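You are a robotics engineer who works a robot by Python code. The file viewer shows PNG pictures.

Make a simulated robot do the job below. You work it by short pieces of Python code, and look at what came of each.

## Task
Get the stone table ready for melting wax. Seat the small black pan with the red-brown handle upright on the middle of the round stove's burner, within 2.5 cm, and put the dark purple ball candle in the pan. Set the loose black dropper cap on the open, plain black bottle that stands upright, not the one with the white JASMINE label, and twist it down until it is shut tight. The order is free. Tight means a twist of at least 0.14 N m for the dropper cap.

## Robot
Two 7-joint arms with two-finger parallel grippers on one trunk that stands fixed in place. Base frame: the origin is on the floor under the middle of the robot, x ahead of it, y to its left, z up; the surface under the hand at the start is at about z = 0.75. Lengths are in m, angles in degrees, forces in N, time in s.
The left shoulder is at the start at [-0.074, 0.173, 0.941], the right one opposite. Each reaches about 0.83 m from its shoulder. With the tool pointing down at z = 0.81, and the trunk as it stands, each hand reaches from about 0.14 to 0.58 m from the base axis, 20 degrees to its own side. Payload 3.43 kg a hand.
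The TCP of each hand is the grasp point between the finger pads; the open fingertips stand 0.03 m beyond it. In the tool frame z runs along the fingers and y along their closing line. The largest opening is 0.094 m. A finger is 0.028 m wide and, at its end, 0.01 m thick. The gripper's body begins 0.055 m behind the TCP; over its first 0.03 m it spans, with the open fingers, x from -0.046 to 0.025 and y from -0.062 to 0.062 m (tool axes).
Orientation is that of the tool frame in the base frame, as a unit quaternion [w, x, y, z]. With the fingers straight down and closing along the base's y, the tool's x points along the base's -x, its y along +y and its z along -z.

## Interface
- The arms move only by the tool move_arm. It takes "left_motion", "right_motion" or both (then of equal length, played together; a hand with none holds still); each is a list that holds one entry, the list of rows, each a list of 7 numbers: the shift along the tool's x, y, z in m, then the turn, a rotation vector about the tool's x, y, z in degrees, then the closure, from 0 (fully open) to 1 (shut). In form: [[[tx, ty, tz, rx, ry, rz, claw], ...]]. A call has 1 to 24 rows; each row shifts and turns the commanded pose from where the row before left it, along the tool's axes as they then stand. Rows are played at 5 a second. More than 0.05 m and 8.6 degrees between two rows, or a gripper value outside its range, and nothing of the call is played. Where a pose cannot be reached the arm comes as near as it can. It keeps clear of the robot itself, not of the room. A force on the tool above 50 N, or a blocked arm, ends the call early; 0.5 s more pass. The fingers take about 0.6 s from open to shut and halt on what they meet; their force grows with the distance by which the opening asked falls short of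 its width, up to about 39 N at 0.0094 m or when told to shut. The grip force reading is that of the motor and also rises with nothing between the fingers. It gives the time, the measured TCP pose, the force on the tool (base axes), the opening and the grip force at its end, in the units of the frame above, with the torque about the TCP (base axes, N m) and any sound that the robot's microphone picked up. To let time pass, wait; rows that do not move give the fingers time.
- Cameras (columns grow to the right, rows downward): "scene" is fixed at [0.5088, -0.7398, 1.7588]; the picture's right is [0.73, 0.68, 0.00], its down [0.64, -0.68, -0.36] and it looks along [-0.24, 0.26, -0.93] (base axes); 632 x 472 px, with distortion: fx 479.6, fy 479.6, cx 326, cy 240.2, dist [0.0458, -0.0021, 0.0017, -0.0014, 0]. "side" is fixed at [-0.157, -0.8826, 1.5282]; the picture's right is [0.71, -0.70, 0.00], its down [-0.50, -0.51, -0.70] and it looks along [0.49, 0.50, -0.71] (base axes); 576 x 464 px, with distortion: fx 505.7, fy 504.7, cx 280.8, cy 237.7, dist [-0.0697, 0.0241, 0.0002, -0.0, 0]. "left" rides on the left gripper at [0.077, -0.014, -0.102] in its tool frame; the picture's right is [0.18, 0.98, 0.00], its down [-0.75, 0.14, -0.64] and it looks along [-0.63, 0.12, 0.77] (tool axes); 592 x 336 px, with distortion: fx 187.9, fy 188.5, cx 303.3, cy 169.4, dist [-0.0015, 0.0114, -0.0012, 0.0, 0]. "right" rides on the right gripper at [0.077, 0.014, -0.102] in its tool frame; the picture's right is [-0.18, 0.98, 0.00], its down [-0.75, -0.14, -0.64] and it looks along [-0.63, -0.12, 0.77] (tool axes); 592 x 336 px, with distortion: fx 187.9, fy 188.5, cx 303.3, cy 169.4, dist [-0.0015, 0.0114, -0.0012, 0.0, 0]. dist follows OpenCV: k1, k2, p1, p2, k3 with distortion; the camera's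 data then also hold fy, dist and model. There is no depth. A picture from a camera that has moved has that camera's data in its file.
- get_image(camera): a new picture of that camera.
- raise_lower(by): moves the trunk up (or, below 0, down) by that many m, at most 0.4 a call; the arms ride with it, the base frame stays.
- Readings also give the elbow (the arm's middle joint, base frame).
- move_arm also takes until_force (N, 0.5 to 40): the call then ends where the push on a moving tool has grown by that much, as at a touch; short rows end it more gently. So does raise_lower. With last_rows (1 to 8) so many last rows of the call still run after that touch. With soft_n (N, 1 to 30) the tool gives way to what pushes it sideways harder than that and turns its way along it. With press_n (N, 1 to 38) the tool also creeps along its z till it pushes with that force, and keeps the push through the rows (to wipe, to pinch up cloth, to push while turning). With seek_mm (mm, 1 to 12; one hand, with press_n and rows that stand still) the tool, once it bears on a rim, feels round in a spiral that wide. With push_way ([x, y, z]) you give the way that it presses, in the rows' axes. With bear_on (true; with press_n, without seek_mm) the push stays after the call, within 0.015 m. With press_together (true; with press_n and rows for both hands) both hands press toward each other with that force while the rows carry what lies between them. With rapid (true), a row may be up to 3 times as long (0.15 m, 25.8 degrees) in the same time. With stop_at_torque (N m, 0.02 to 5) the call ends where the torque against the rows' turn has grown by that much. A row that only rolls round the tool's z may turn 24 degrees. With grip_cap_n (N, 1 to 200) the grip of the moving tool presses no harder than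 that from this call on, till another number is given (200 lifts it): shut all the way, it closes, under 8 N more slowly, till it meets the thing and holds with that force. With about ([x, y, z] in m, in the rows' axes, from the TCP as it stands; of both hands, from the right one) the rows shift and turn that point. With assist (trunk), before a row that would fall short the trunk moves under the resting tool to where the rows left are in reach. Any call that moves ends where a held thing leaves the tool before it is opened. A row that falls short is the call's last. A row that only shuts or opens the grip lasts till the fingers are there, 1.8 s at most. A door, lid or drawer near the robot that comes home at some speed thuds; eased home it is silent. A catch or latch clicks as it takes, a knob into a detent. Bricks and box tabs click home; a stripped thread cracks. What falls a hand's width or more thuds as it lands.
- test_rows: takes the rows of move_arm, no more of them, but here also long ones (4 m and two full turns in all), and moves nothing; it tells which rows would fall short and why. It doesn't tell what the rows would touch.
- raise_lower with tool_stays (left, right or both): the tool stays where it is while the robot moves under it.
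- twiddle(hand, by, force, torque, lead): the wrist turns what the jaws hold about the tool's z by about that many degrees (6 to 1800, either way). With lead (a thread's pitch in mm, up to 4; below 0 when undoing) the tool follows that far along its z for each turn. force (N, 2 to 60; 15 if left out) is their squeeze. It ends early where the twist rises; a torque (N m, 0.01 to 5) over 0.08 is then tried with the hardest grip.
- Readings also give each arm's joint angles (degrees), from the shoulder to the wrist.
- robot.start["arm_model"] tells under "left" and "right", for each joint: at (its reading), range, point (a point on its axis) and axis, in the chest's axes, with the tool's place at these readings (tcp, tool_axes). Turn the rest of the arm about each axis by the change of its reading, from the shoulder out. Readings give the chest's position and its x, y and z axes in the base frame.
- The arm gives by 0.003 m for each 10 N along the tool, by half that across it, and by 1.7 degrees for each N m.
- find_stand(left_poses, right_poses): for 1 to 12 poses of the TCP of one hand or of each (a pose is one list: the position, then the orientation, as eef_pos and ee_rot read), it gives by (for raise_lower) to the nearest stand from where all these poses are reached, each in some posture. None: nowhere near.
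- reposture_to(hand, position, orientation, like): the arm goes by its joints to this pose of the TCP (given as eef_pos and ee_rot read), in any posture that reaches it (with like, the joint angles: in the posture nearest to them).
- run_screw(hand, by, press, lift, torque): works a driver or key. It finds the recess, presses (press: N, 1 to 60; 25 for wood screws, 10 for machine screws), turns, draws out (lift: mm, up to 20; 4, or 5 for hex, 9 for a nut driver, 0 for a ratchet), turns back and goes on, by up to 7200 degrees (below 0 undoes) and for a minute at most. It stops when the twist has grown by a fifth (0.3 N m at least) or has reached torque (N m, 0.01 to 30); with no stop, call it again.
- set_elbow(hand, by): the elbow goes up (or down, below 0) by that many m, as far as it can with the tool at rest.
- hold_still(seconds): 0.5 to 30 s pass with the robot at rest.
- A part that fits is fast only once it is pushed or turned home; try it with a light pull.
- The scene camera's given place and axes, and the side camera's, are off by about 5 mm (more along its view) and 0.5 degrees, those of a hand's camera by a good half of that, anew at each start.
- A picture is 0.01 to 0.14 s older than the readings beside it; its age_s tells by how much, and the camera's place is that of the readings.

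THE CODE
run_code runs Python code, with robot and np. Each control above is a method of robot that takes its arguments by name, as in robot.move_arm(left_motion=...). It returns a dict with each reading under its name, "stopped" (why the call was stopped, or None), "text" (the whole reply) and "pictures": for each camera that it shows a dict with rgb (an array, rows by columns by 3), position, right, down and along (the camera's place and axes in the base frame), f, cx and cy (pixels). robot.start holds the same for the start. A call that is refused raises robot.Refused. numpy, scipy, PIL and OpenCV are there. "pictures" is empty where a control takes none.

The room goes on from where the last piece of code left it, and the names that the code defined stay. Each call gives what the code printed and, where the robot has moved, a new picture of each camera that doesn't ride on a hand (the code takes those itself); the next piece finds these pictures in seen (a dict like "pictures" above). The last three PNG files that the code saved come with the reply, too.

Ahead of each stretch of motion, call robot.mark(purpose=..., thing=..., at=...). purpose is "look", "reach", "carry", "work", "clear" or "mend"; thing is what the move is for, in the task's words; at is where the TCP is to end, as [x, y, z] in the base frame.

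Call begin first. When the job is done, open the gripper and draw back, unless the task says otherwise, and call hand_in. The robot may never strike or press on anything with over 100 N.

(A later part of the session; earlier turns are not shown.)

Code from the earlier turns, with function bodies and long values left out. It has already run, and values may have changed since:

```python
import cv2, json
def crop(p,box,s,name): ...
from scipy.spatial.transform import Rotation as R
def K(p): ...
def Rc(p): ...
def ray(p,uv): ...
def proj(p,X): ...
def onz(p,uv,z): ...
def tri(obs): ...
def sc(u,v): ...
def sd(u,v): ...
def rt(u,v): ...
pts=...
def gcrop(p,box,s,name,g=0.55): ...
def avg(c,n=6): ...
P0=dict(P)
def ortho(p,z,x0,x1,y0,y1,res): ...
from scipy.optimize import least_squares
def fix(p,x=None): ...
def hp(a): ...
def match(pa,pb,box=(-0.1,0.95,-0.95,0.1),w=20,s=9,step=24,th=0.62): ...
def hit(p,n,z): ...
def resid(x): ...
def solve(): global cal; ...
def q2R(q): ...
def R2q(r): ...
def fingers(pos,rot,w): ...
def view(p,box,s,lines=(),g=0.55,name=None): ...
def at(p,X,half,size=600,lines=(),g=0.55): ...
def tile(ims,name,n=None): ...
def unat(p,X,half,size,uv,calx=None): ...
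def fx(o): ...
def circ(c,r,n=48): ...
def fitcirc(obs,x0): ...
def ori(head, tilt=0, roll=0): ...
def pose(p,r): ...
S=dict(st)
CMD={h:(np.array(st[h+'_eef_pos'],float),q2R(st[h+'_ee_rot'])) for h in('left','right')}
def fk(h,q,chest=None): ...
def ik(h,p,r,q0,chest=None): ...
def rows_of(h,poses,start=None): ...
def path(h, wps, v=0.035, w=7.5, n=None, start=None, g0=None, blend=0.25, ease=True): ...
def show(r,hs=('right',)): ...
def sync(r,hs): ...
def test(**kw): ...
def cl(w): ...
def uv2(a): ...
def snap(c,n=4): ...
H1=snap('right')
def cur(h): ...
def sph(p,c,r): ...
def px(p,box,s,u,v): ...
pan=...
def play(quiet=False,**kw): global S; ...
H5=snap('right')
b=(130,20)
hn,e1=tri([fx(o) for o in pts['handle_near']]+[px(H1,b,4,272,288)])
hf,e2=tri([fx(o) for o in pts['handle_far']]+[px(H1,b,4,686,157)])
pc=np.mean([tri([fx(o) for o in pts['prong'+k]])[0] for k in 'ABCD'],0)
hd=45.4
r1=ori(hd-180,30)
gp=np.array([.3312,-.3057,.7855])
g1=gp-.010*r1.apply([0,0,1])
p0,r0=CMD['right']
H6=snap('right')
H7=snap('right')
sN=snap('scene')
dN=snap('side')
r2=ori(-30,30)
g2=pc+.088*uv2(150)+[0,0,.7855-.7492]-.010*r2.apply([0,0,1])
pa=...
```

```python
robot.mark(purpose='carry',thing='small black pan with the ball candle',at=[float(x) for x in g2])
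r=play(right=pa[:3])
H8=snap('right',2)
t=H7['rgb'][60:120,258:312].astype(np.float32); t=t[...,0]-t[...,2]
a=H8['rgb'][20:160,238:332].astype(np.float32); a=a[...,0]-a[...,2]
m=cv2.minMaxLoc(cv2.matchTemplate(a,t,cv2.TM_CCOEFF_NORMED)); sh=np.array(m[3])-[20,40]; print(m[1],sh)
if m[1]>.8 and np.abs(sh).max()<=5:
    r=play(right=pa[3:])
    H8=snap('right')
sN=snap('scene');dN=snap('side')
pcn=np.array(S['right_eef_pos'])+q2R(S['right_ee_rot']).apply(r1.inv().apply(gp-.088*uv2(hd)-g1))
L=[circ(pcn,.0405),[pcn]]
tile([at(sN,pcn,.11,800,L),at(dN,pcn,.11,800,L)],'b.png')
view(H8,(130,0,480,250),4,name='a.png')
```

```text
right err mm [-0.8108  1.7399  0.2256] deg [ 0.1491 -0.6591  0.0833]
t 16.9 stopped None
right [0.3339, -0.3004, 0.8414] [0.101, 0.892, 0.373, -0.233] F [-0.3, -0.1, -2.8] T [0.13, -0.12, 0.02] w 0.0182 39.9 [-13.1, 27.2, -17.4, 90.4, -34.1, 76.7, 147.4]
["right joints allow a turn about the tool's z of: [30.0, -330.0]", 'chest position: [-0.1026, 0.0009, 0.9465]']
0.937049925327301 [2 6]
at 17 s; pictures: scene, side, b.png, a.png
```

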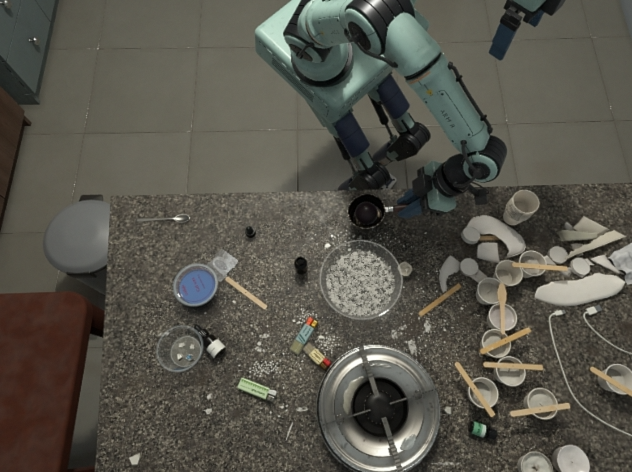

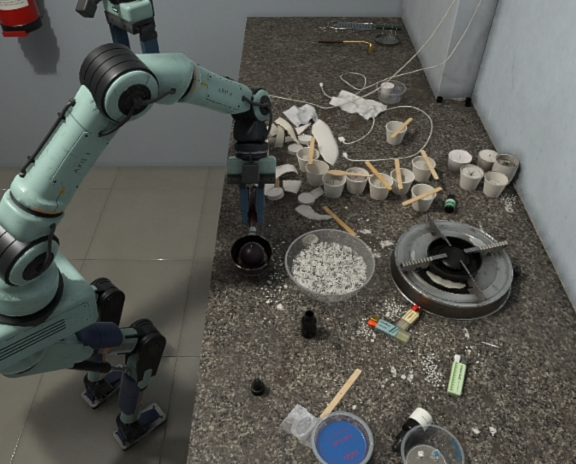

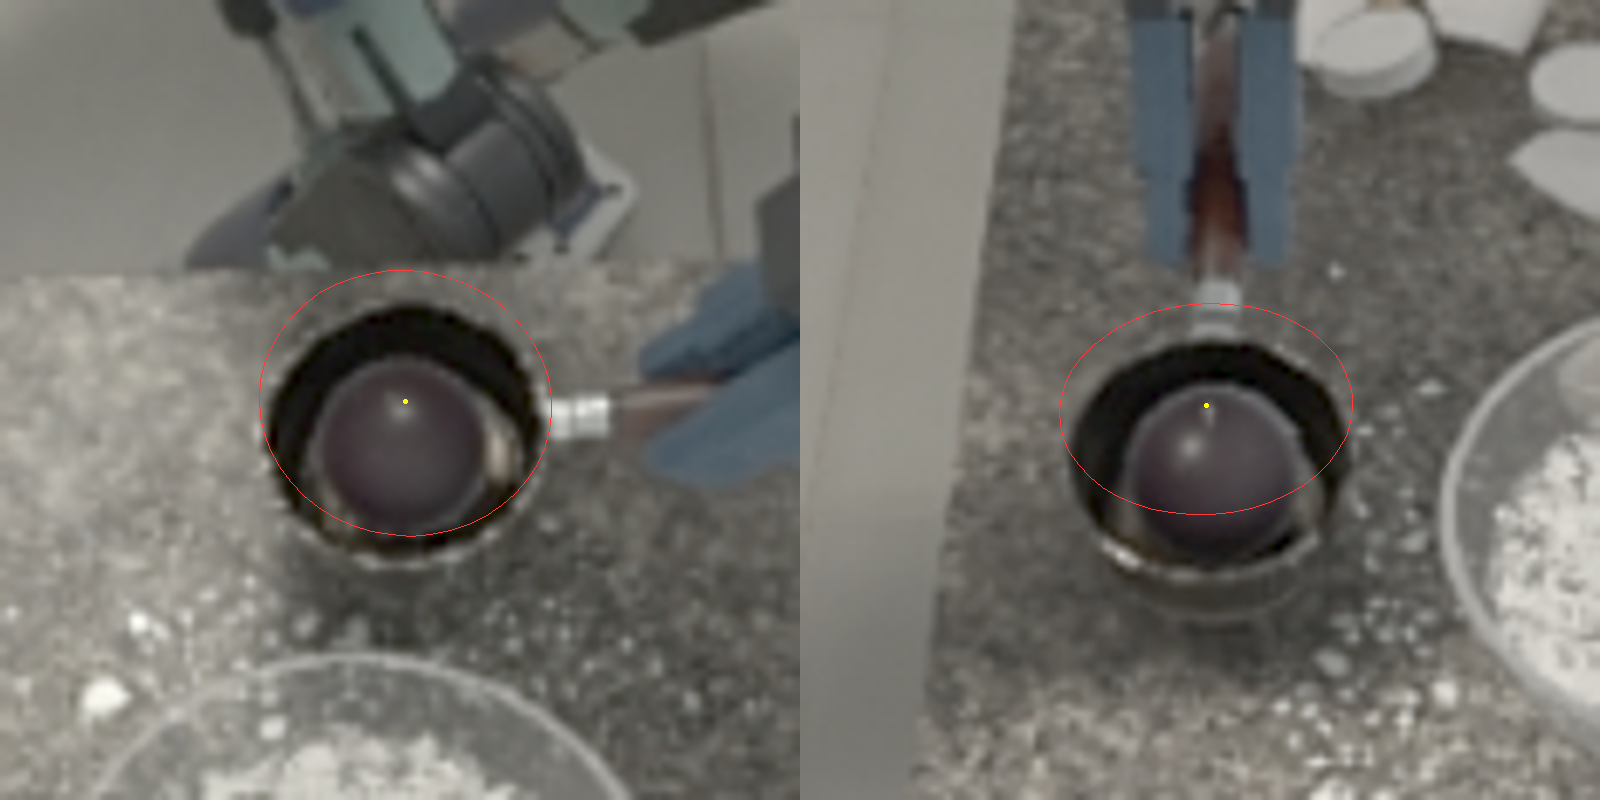

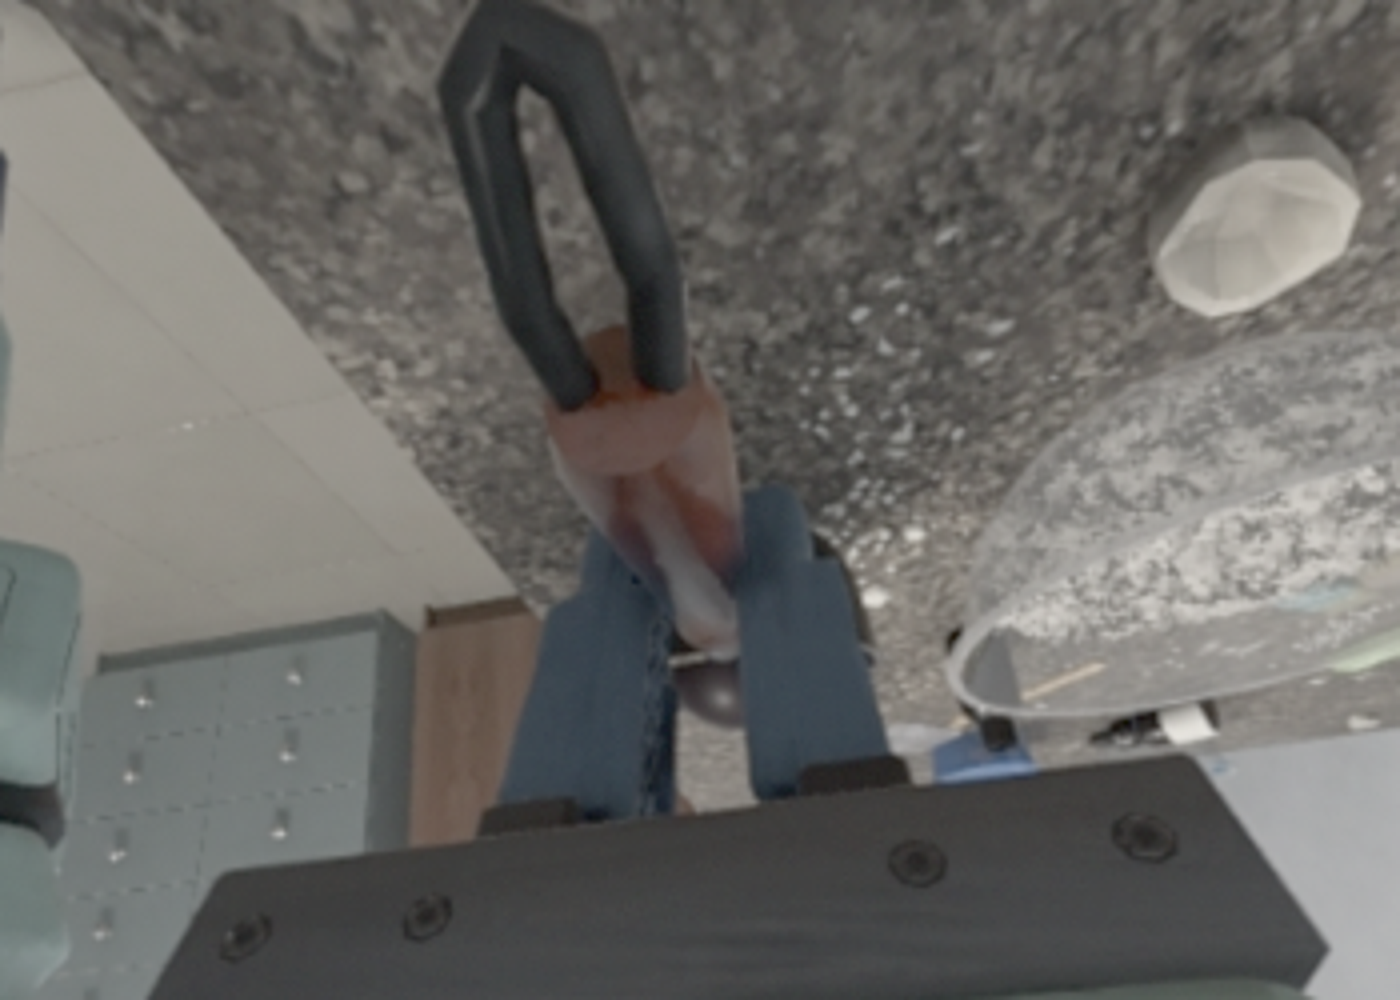

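```python
def fitrim(obs,c0,n0=(0,0,1),r=.0405):
    def f(x):
        n=R.from_rotvec([x[3],x[4],0]).apply([0,0,1]);o=[]
        for p,uv in obs:
            a,d=ray(fix(p),uv);X=a+d*np.dot(x[:3]-a,n)/np.dot(d,n);o.append(np.linalg.norm(X-x[:3])-r)
        return o
    s=least_squares(f,np.r_[c0,0,0]);return s.x[:3],R.from_rotvec([s.x[3],s.x[4],0]).apply([0,0,1]),np.abs(s.fun).max()
ob=[(sN,unat(sN,pcn,.11,800,u)) for u in[(265,435),(400,301),(548,435),(400,568),(310,340),(500,335),(505,528),(305,525)]]+[(dN,unat(dN,pcn,.11,800,(u-800,v))) for u,v in[(1067,460),(1210,338),(1354,455),(1205,576),(1125,560),(1110,375),(1310,372),(1300,548)]]
c,n,e=fitrim(ob,pcn);print(c,c-pcn,n,np.degrees(np.arccos(n[2])),e)
r=robot.hold_still(seconds=0.6);S=r;show(r)
H9=snap('right',2)
tile([view(H,(250,0,370,200),5) for H in(H7,H8,H9)],'a.png')
```

```text
[ 0.2698 -0.3651  0.8098] [ 0.001   0.0015 -0.022 ] [-0.0974 -0.1145  0.9886] 8.643778475551414 0.001254504687963169
t 17.7 stopped None
right [0.3343, -0.301, 0.8419] [0.1, 0.892, 0.372, -0.236] F [0.0, -0.3, -1.8] T [0.14, -0.11, -0.01] w 0.0182 38.9 [-13.1, 27.4, -17.4, 90.1, -34.2, 77.1, 147.3]
['chest position: [-0.1026, 0.0008, 0.9465]']
at 18 s; pictures: scene, side, a.png
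```

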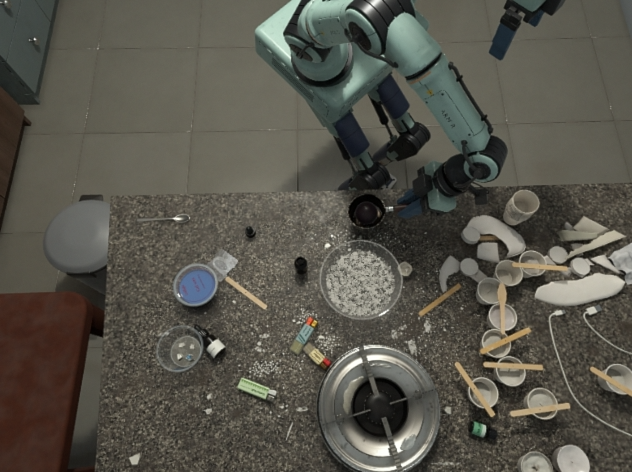

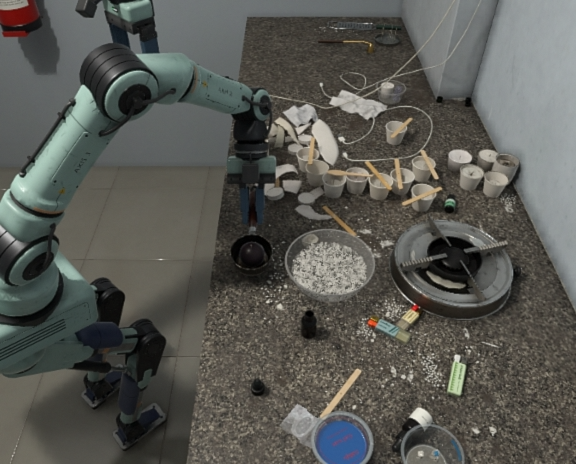

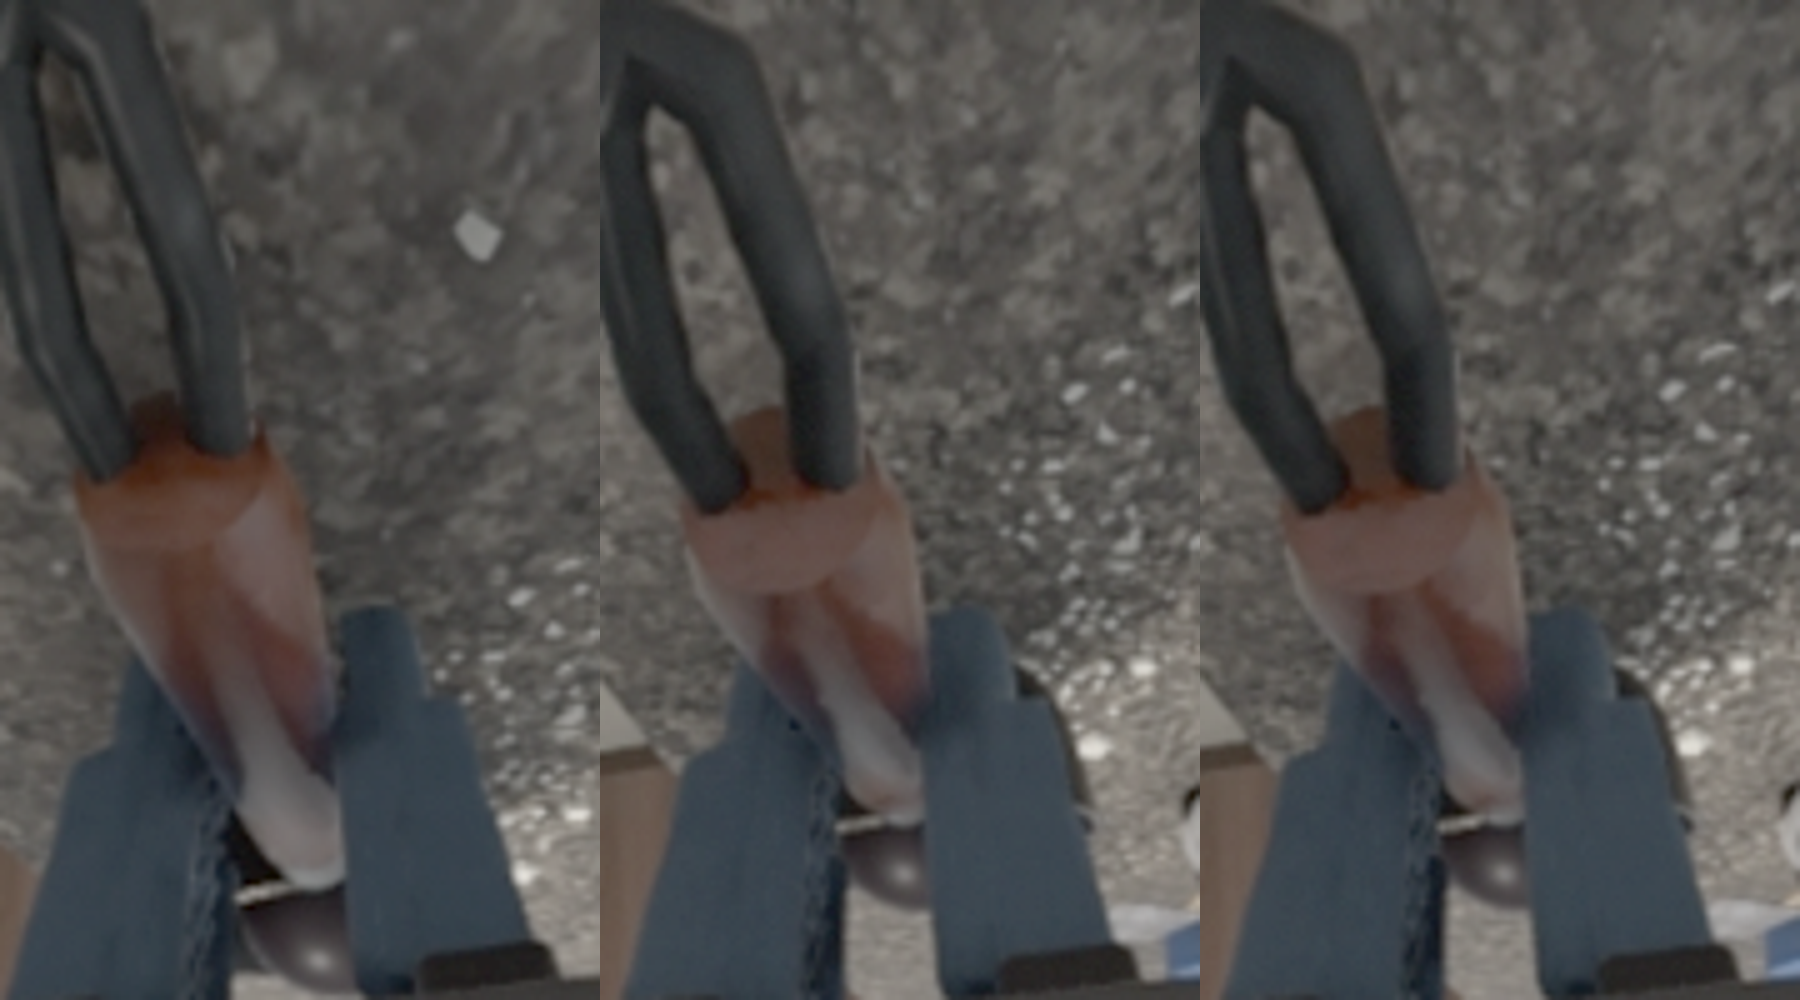

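```python
ct=H8['rot'].inv().apply(c-H8['tcp'])   # rim centre in tool frame
r2=ori(-30,39); g2=pc+[0,0,.036]-r2.apply(ct); print(ct,g2)
robot.mark(purpose='carry',thing='small black pan with the ball candle',at=[float(x) for x in g2])
pa=path('right',[(g1+[0.006,-0.008,.118],ori(hd-180+6,39),1),(g2+[-.012,.024,.06],ori(-36,39),1),(g2+[0,0,.02],r2,1)],v=.02,w=6.5)
print(len(pa)); t=test(right=pa)
if 'every row' in t['text'] and len(pa)<=24:
    r=play(right=pa)
    H9=snap('right');sN=snap('scene');dN=snap('side')
    pcn=H9['tcp']+H9['rot'].apply(ct)
    L=[circ(pcn,.0405),[pcn]]
    tile([at(sN,pcn,.11,800,L),at(dN,pcn,.11,800,L)],'b.png')
    view(H9,(130,0,480,250),4,name='a.png')
```

```text
[-0.0638 -0.0005  0.0723] [ 0.473  -0.5974  0.8563]
23
every row is in reach
right err mm [-2.7175  1.4331 -1.0845] deg [ 0.1345 -0.232  -0.0546]
t 22.9 stopped None
right [0.4703, -0.596, 0.8752] [0.324, 0.245, 0.91, -0.085] F [0.3, 0.2, -1.5] T [0.07, 0.15, 0.0] w 0.018 39.1 [41.0, 31.5, 12.0, 61.2, -18.7, 30.1, 0.3]
["right joints allow a turn about the tool's z of: [210.0, -190.0]", 'chest position: [-0.1025, 0.0008, 0.9465]']
at 23 s; pictures: scene, side, b.png, a.png
```

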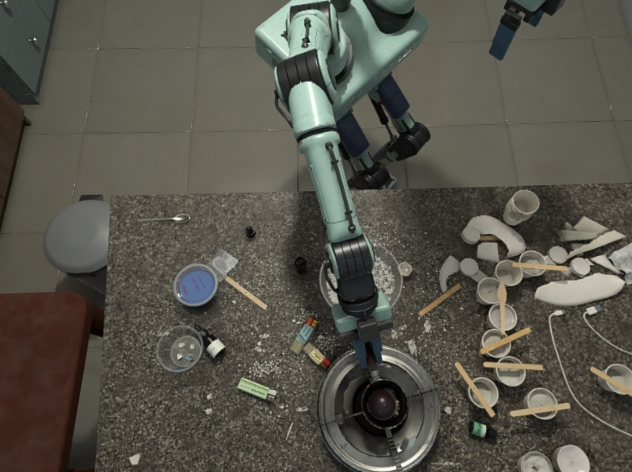

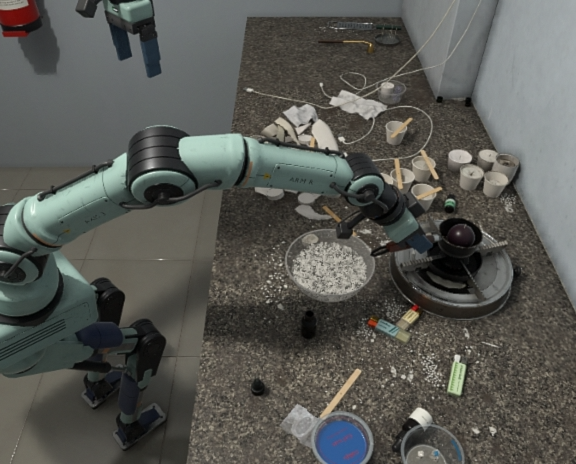

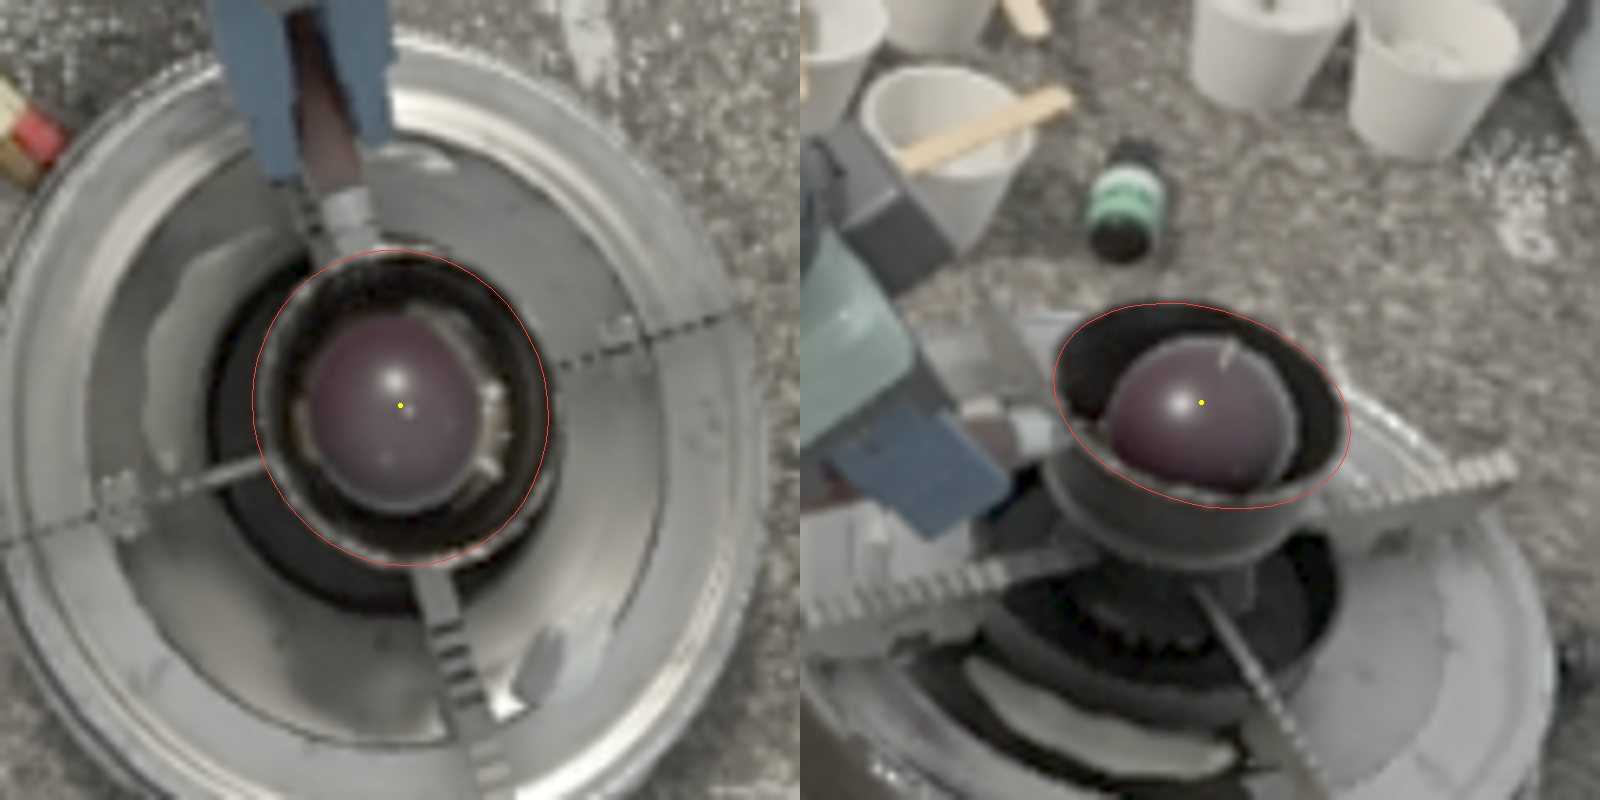

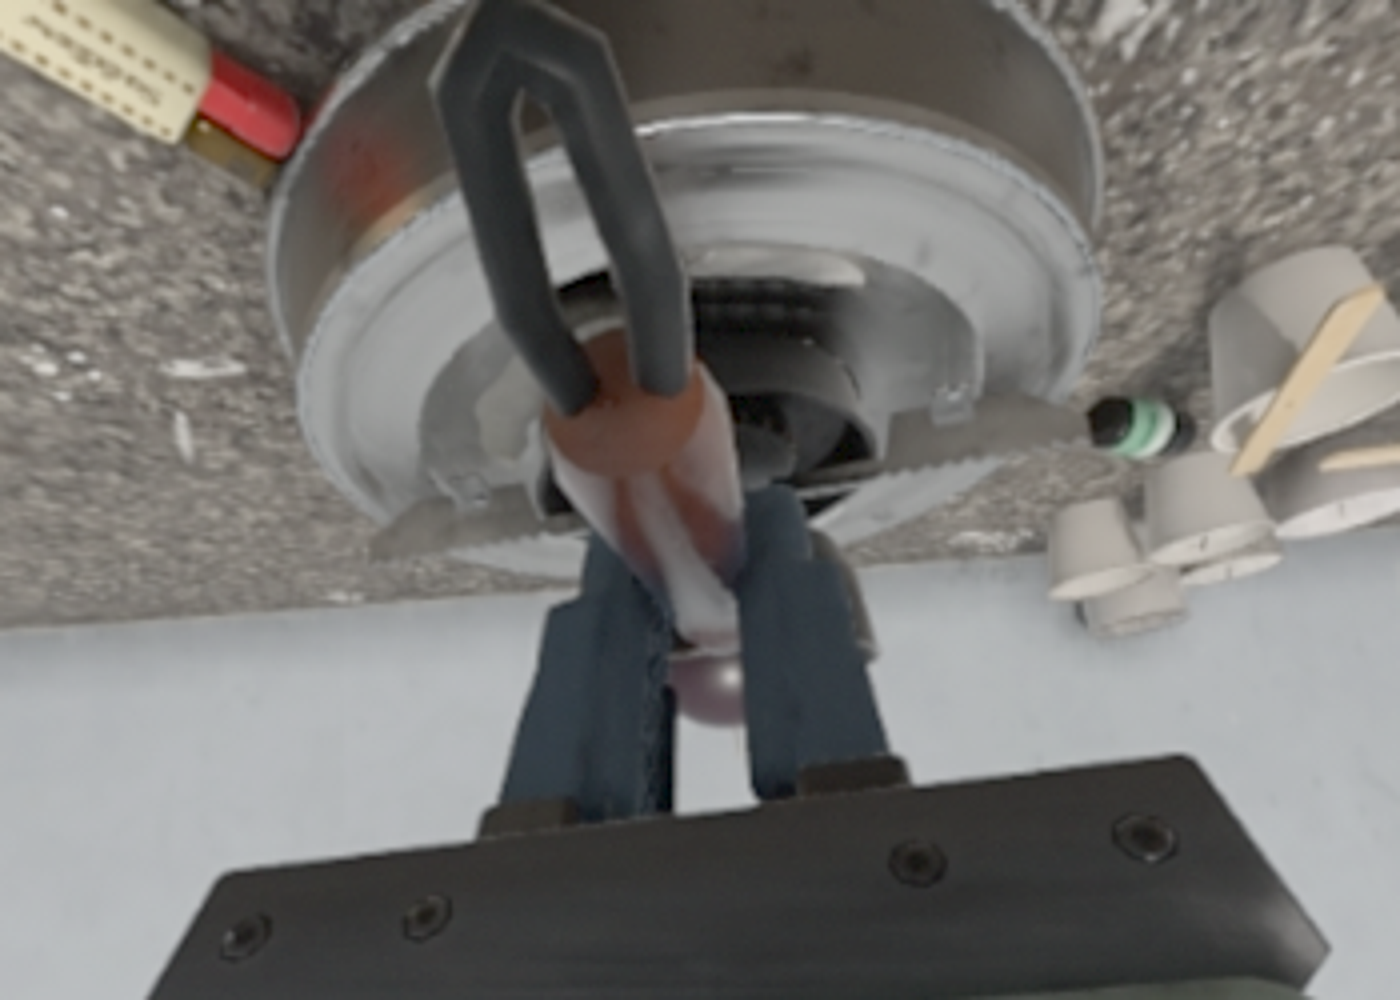

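```python
ob=[(sN,unat(sN,pcn,.11,800,u)) for u in[(263,400),(400,247),(553,405),(410,561),(300,295),(505,290),(515,512),(305,510),(470,547)]]+[(dN,unat(dN,pcn,.11,800,(u-800,v))) for u,v in[(1053,382),(1170,303),(1346,425),(1230,502),(1130,472),(1085,325),(1280,338),(1310,484),(1090,440)]]
c2,n2,e=fitrim(ob,pcn);print(c2,c2-pcn,c2-pc,n2,np.degrees(np.arccos(n2[2])),e)
ob0=[(P0['scene'],sc(*u)[1]) for u in[(511,188),(582,121),(653,188),(582,256)]]+[(P0['side'],sd(*u)[1]) for u in[(90,325),(170,264),(248,325),(168,391)]]
print(fitrim(ob0,pan[:3]))
b=(130,0)
print([onz(*px(H9,b,4,*u),.804) for u in[(372,556),(1088,428)]])
tile([at(P0['scene'],pc,.13,900,[circ(pc,.021),circ(pc,.116),[pc],circ(pc-[0,0,.03],.053)]),view(H9,(170,0,440,200),3.4,[circ(pc,.021),np.array([pc+.116*uv2(60),pc-.116*uv2(60)]),np.array([pc+.116*uv2(150),pc-.116*uv2(150)])])],'a.png')
```

```text
[ 0.5533 -0.6423  0.8594] [ 0.0009  0.0017 -0.    ] [-0.0018  0.0031  0.0551] [ 0.0543 -0.0006  0.9985] 3.1141518943760134 0.0016609160396275705
(array([ 0.2702, -0.3663,  0.7825]), array([-0.0165, -0.0492,  0.9987]), np.float64(0.0017545073850210938))
[array([ 0.495 , -0.7424,  0.804 ]), array([ 0.6075, -0.5473,  0.804 ])]
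at 23 s; pictures: a.png
```

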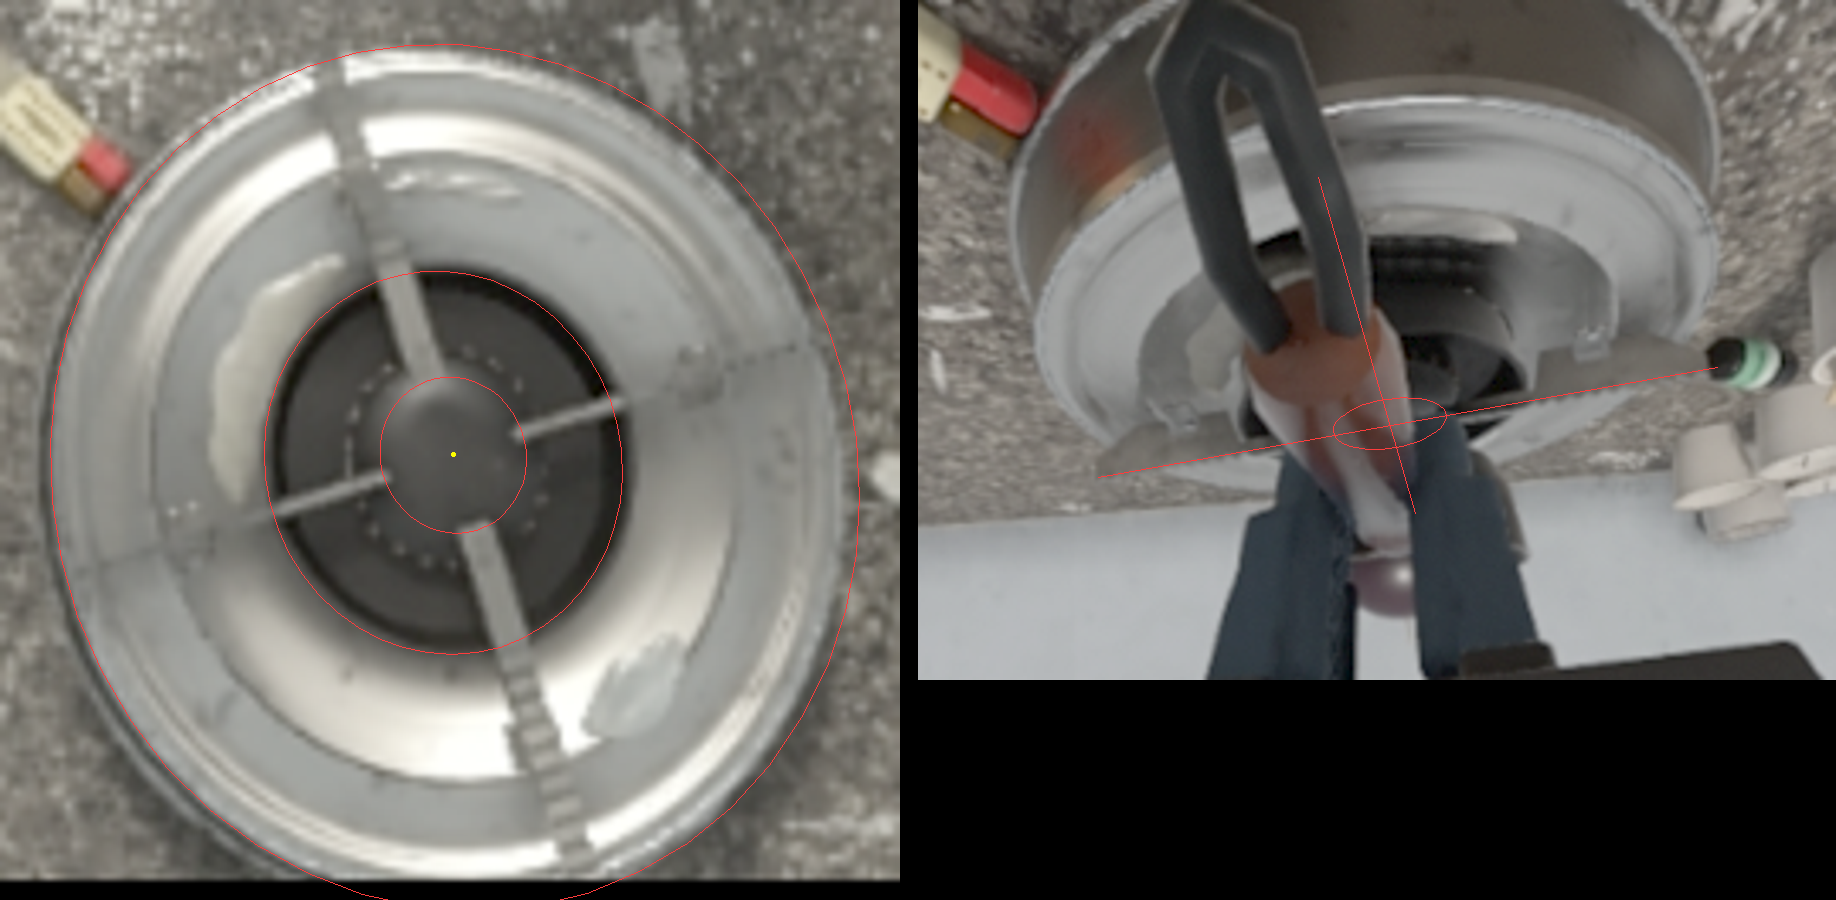

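```python
r3=ori(-30,41); g3=pc+[-.001,-.002,.036]-r3.apply(ct)
pa=[(g3+[0,0,z],r3,1) for z in(.014,.010,.007,.004,.002,0,-.002,-.004,-.006,-.008)]
r=play(right=pa,until_force=2.0)
H10=snap('right');sN=snap('scene');dN=snap('side')
pcn=H10['tcp']+H10['rot'].apply(ct);print(pcn-pc)
L=[circ(pc+[0,0,.035],.0405),[pc+[0,0,.035]],circ(pc,.033)]
tile([at(sN,pcn,.09,800,L),at(dN,pcn,.09,800,L)],'b.png')
view(H10,(130,0,480,250),4,name='a.png')
```

```text
right err mm [-1.8844  0.083   9.1429] deg [ 0.1265  0.1179 -0.0409]
t 25.1 stopped stopped in row 8 (right hand): the force on the tool changed by as much as was asked; the commanded pose now lies on the row's line, as far along as the tool got
right [0.4697, -0.5991, 0.8541] [0.337, 0.243, 0.905, -0.09] F [-0.1, -0.5, -1.8] T [0.06, 0.16, -0.01] w 0.018 39.1 [41.6, 32.0, 11.2, 65.1, -19.0, 23.5, 0.8]
["right joints allow a turn about the tool's z of: [220.0, -200.0]", 'chest position: [-0.1026, 0.0008, 0.9465]', "stopped in row 8 (right hand): the force on the tool changed by as much as was asked; the commanded pose now lies on the row's line, as far along as the tool got"]
[-0.0029 -0.0019  0.0369]
at 25 s; pictures: scene, side, b.png, a.png
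```

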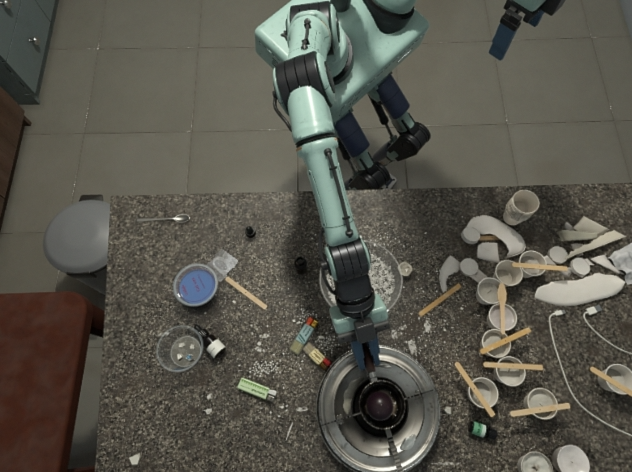

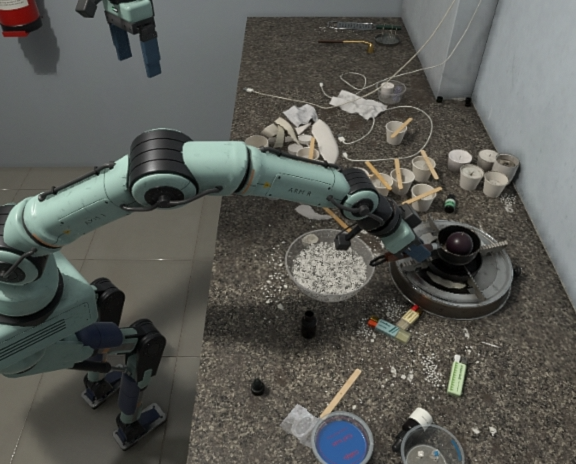

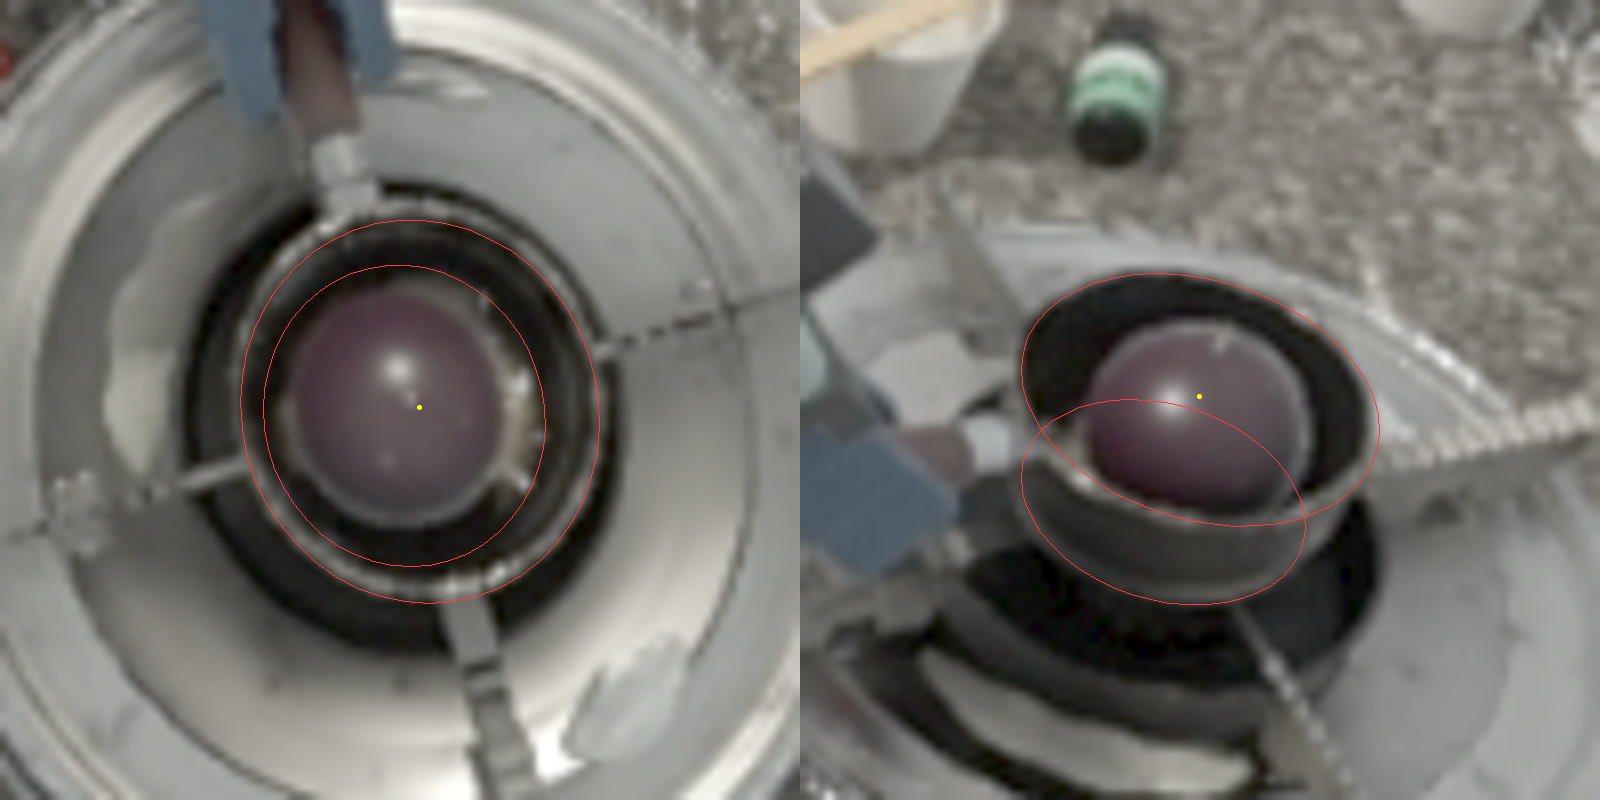

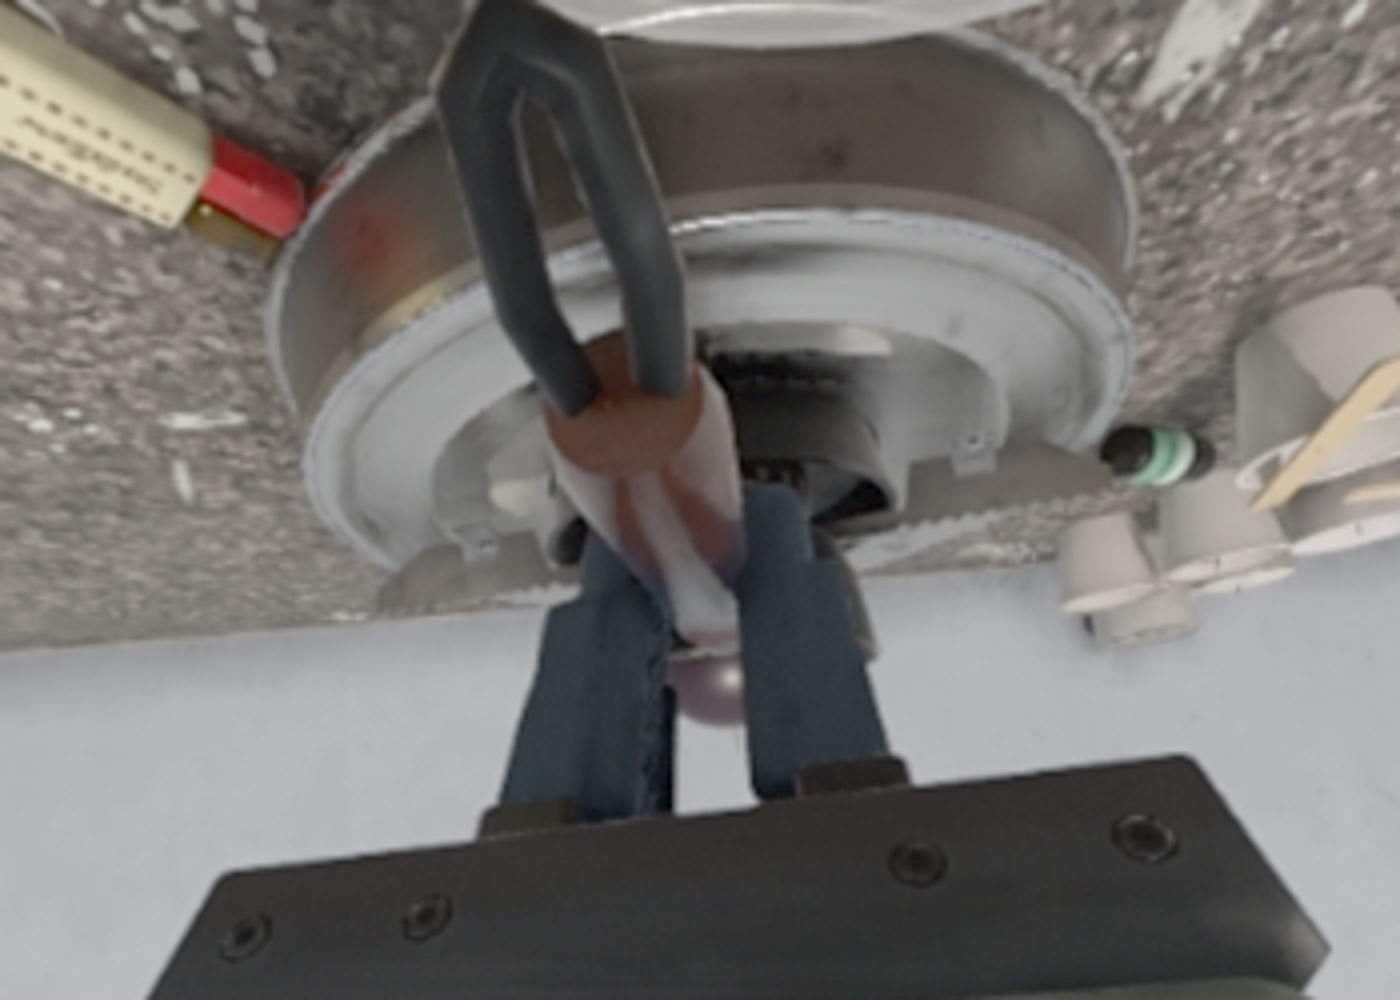

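```python
p0,r0=CMD['right']; p1=p0+[0,0,-.0017]
r=play(right=[(p1,r0,1),(p1,r0,1),(p1,r0,cl(.017)),(p1,r0,cl(.024)),(p1,r0,cl(.034)),(p1,r0,cl(.046))])
H11=snap('right');sN=snap('scene');dN=snap('side')
tile([at(sN,pcn,.13,800,L),at(dN,pcn,.13,800,L)],'b.png')
view(H11,(130,0,480,250),4,name='a.png')
def boxl(pos,rot,lo,hi):
    x0,y0,z0=lo;x1,y1,z1=hi
    a=np.array([[x0,y0,z0],[x1,y0,z0],[x1,y1,z0],[x0,y1,z0],[x0,y0,z0],[x0,y0,z1],[x1,y0,z1],[x1,y0,z0],[x1,y0,z1],[x1,y1,z1],[x1,y1,z0],[x1,y1,z1],[x0,y1,z1],[x0,y1,z0],[x0,y1,z1],[x0,y0,z1]])
    return rot.apply(a)+pos
tp,tr=H11['tcp'],H11['rot']
LL=[boxl(tp,tr,(-.025,-.05,-.1),(.025,.05,-.055)),boxl(tp,tr,(-.046,-.016,-.095),(-.025,.016,-.065)),[tp+tr.apply([.077,.014,-.102])],[tp+tr.apply([0,0,-.205])]]
tile([at(sN,tp+tr.apply([0,0,-.1]),.14,850,LL),at(dN,tp+tr.apply([0,0,-.1]),.14,850,LL)],'c.png')
```

```text
right err mm [-0.9  1.2 -0.9] deg [-0.1325 -0.3396  0.1068]
t 26.7 stopped None
right [0.4688, -0.5979, 0.8515] [0.34, 0.242, 0.904, -0.09] F [-0.6, -1.4, -0.2] T [0.0, 0.02, -0.01] w 0.0454 0.1 [41.7, 32.1, 11.2, 65.5, -19.0, 22.9, 0.8]
["right joints allow a turn about the tool's z of: [220.0, -200.0]", 'chest position: [-0.1027, 0.0009, 0.9465]']
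at 27 s; pictures: scene, side, b.png, a.png, c.png
```

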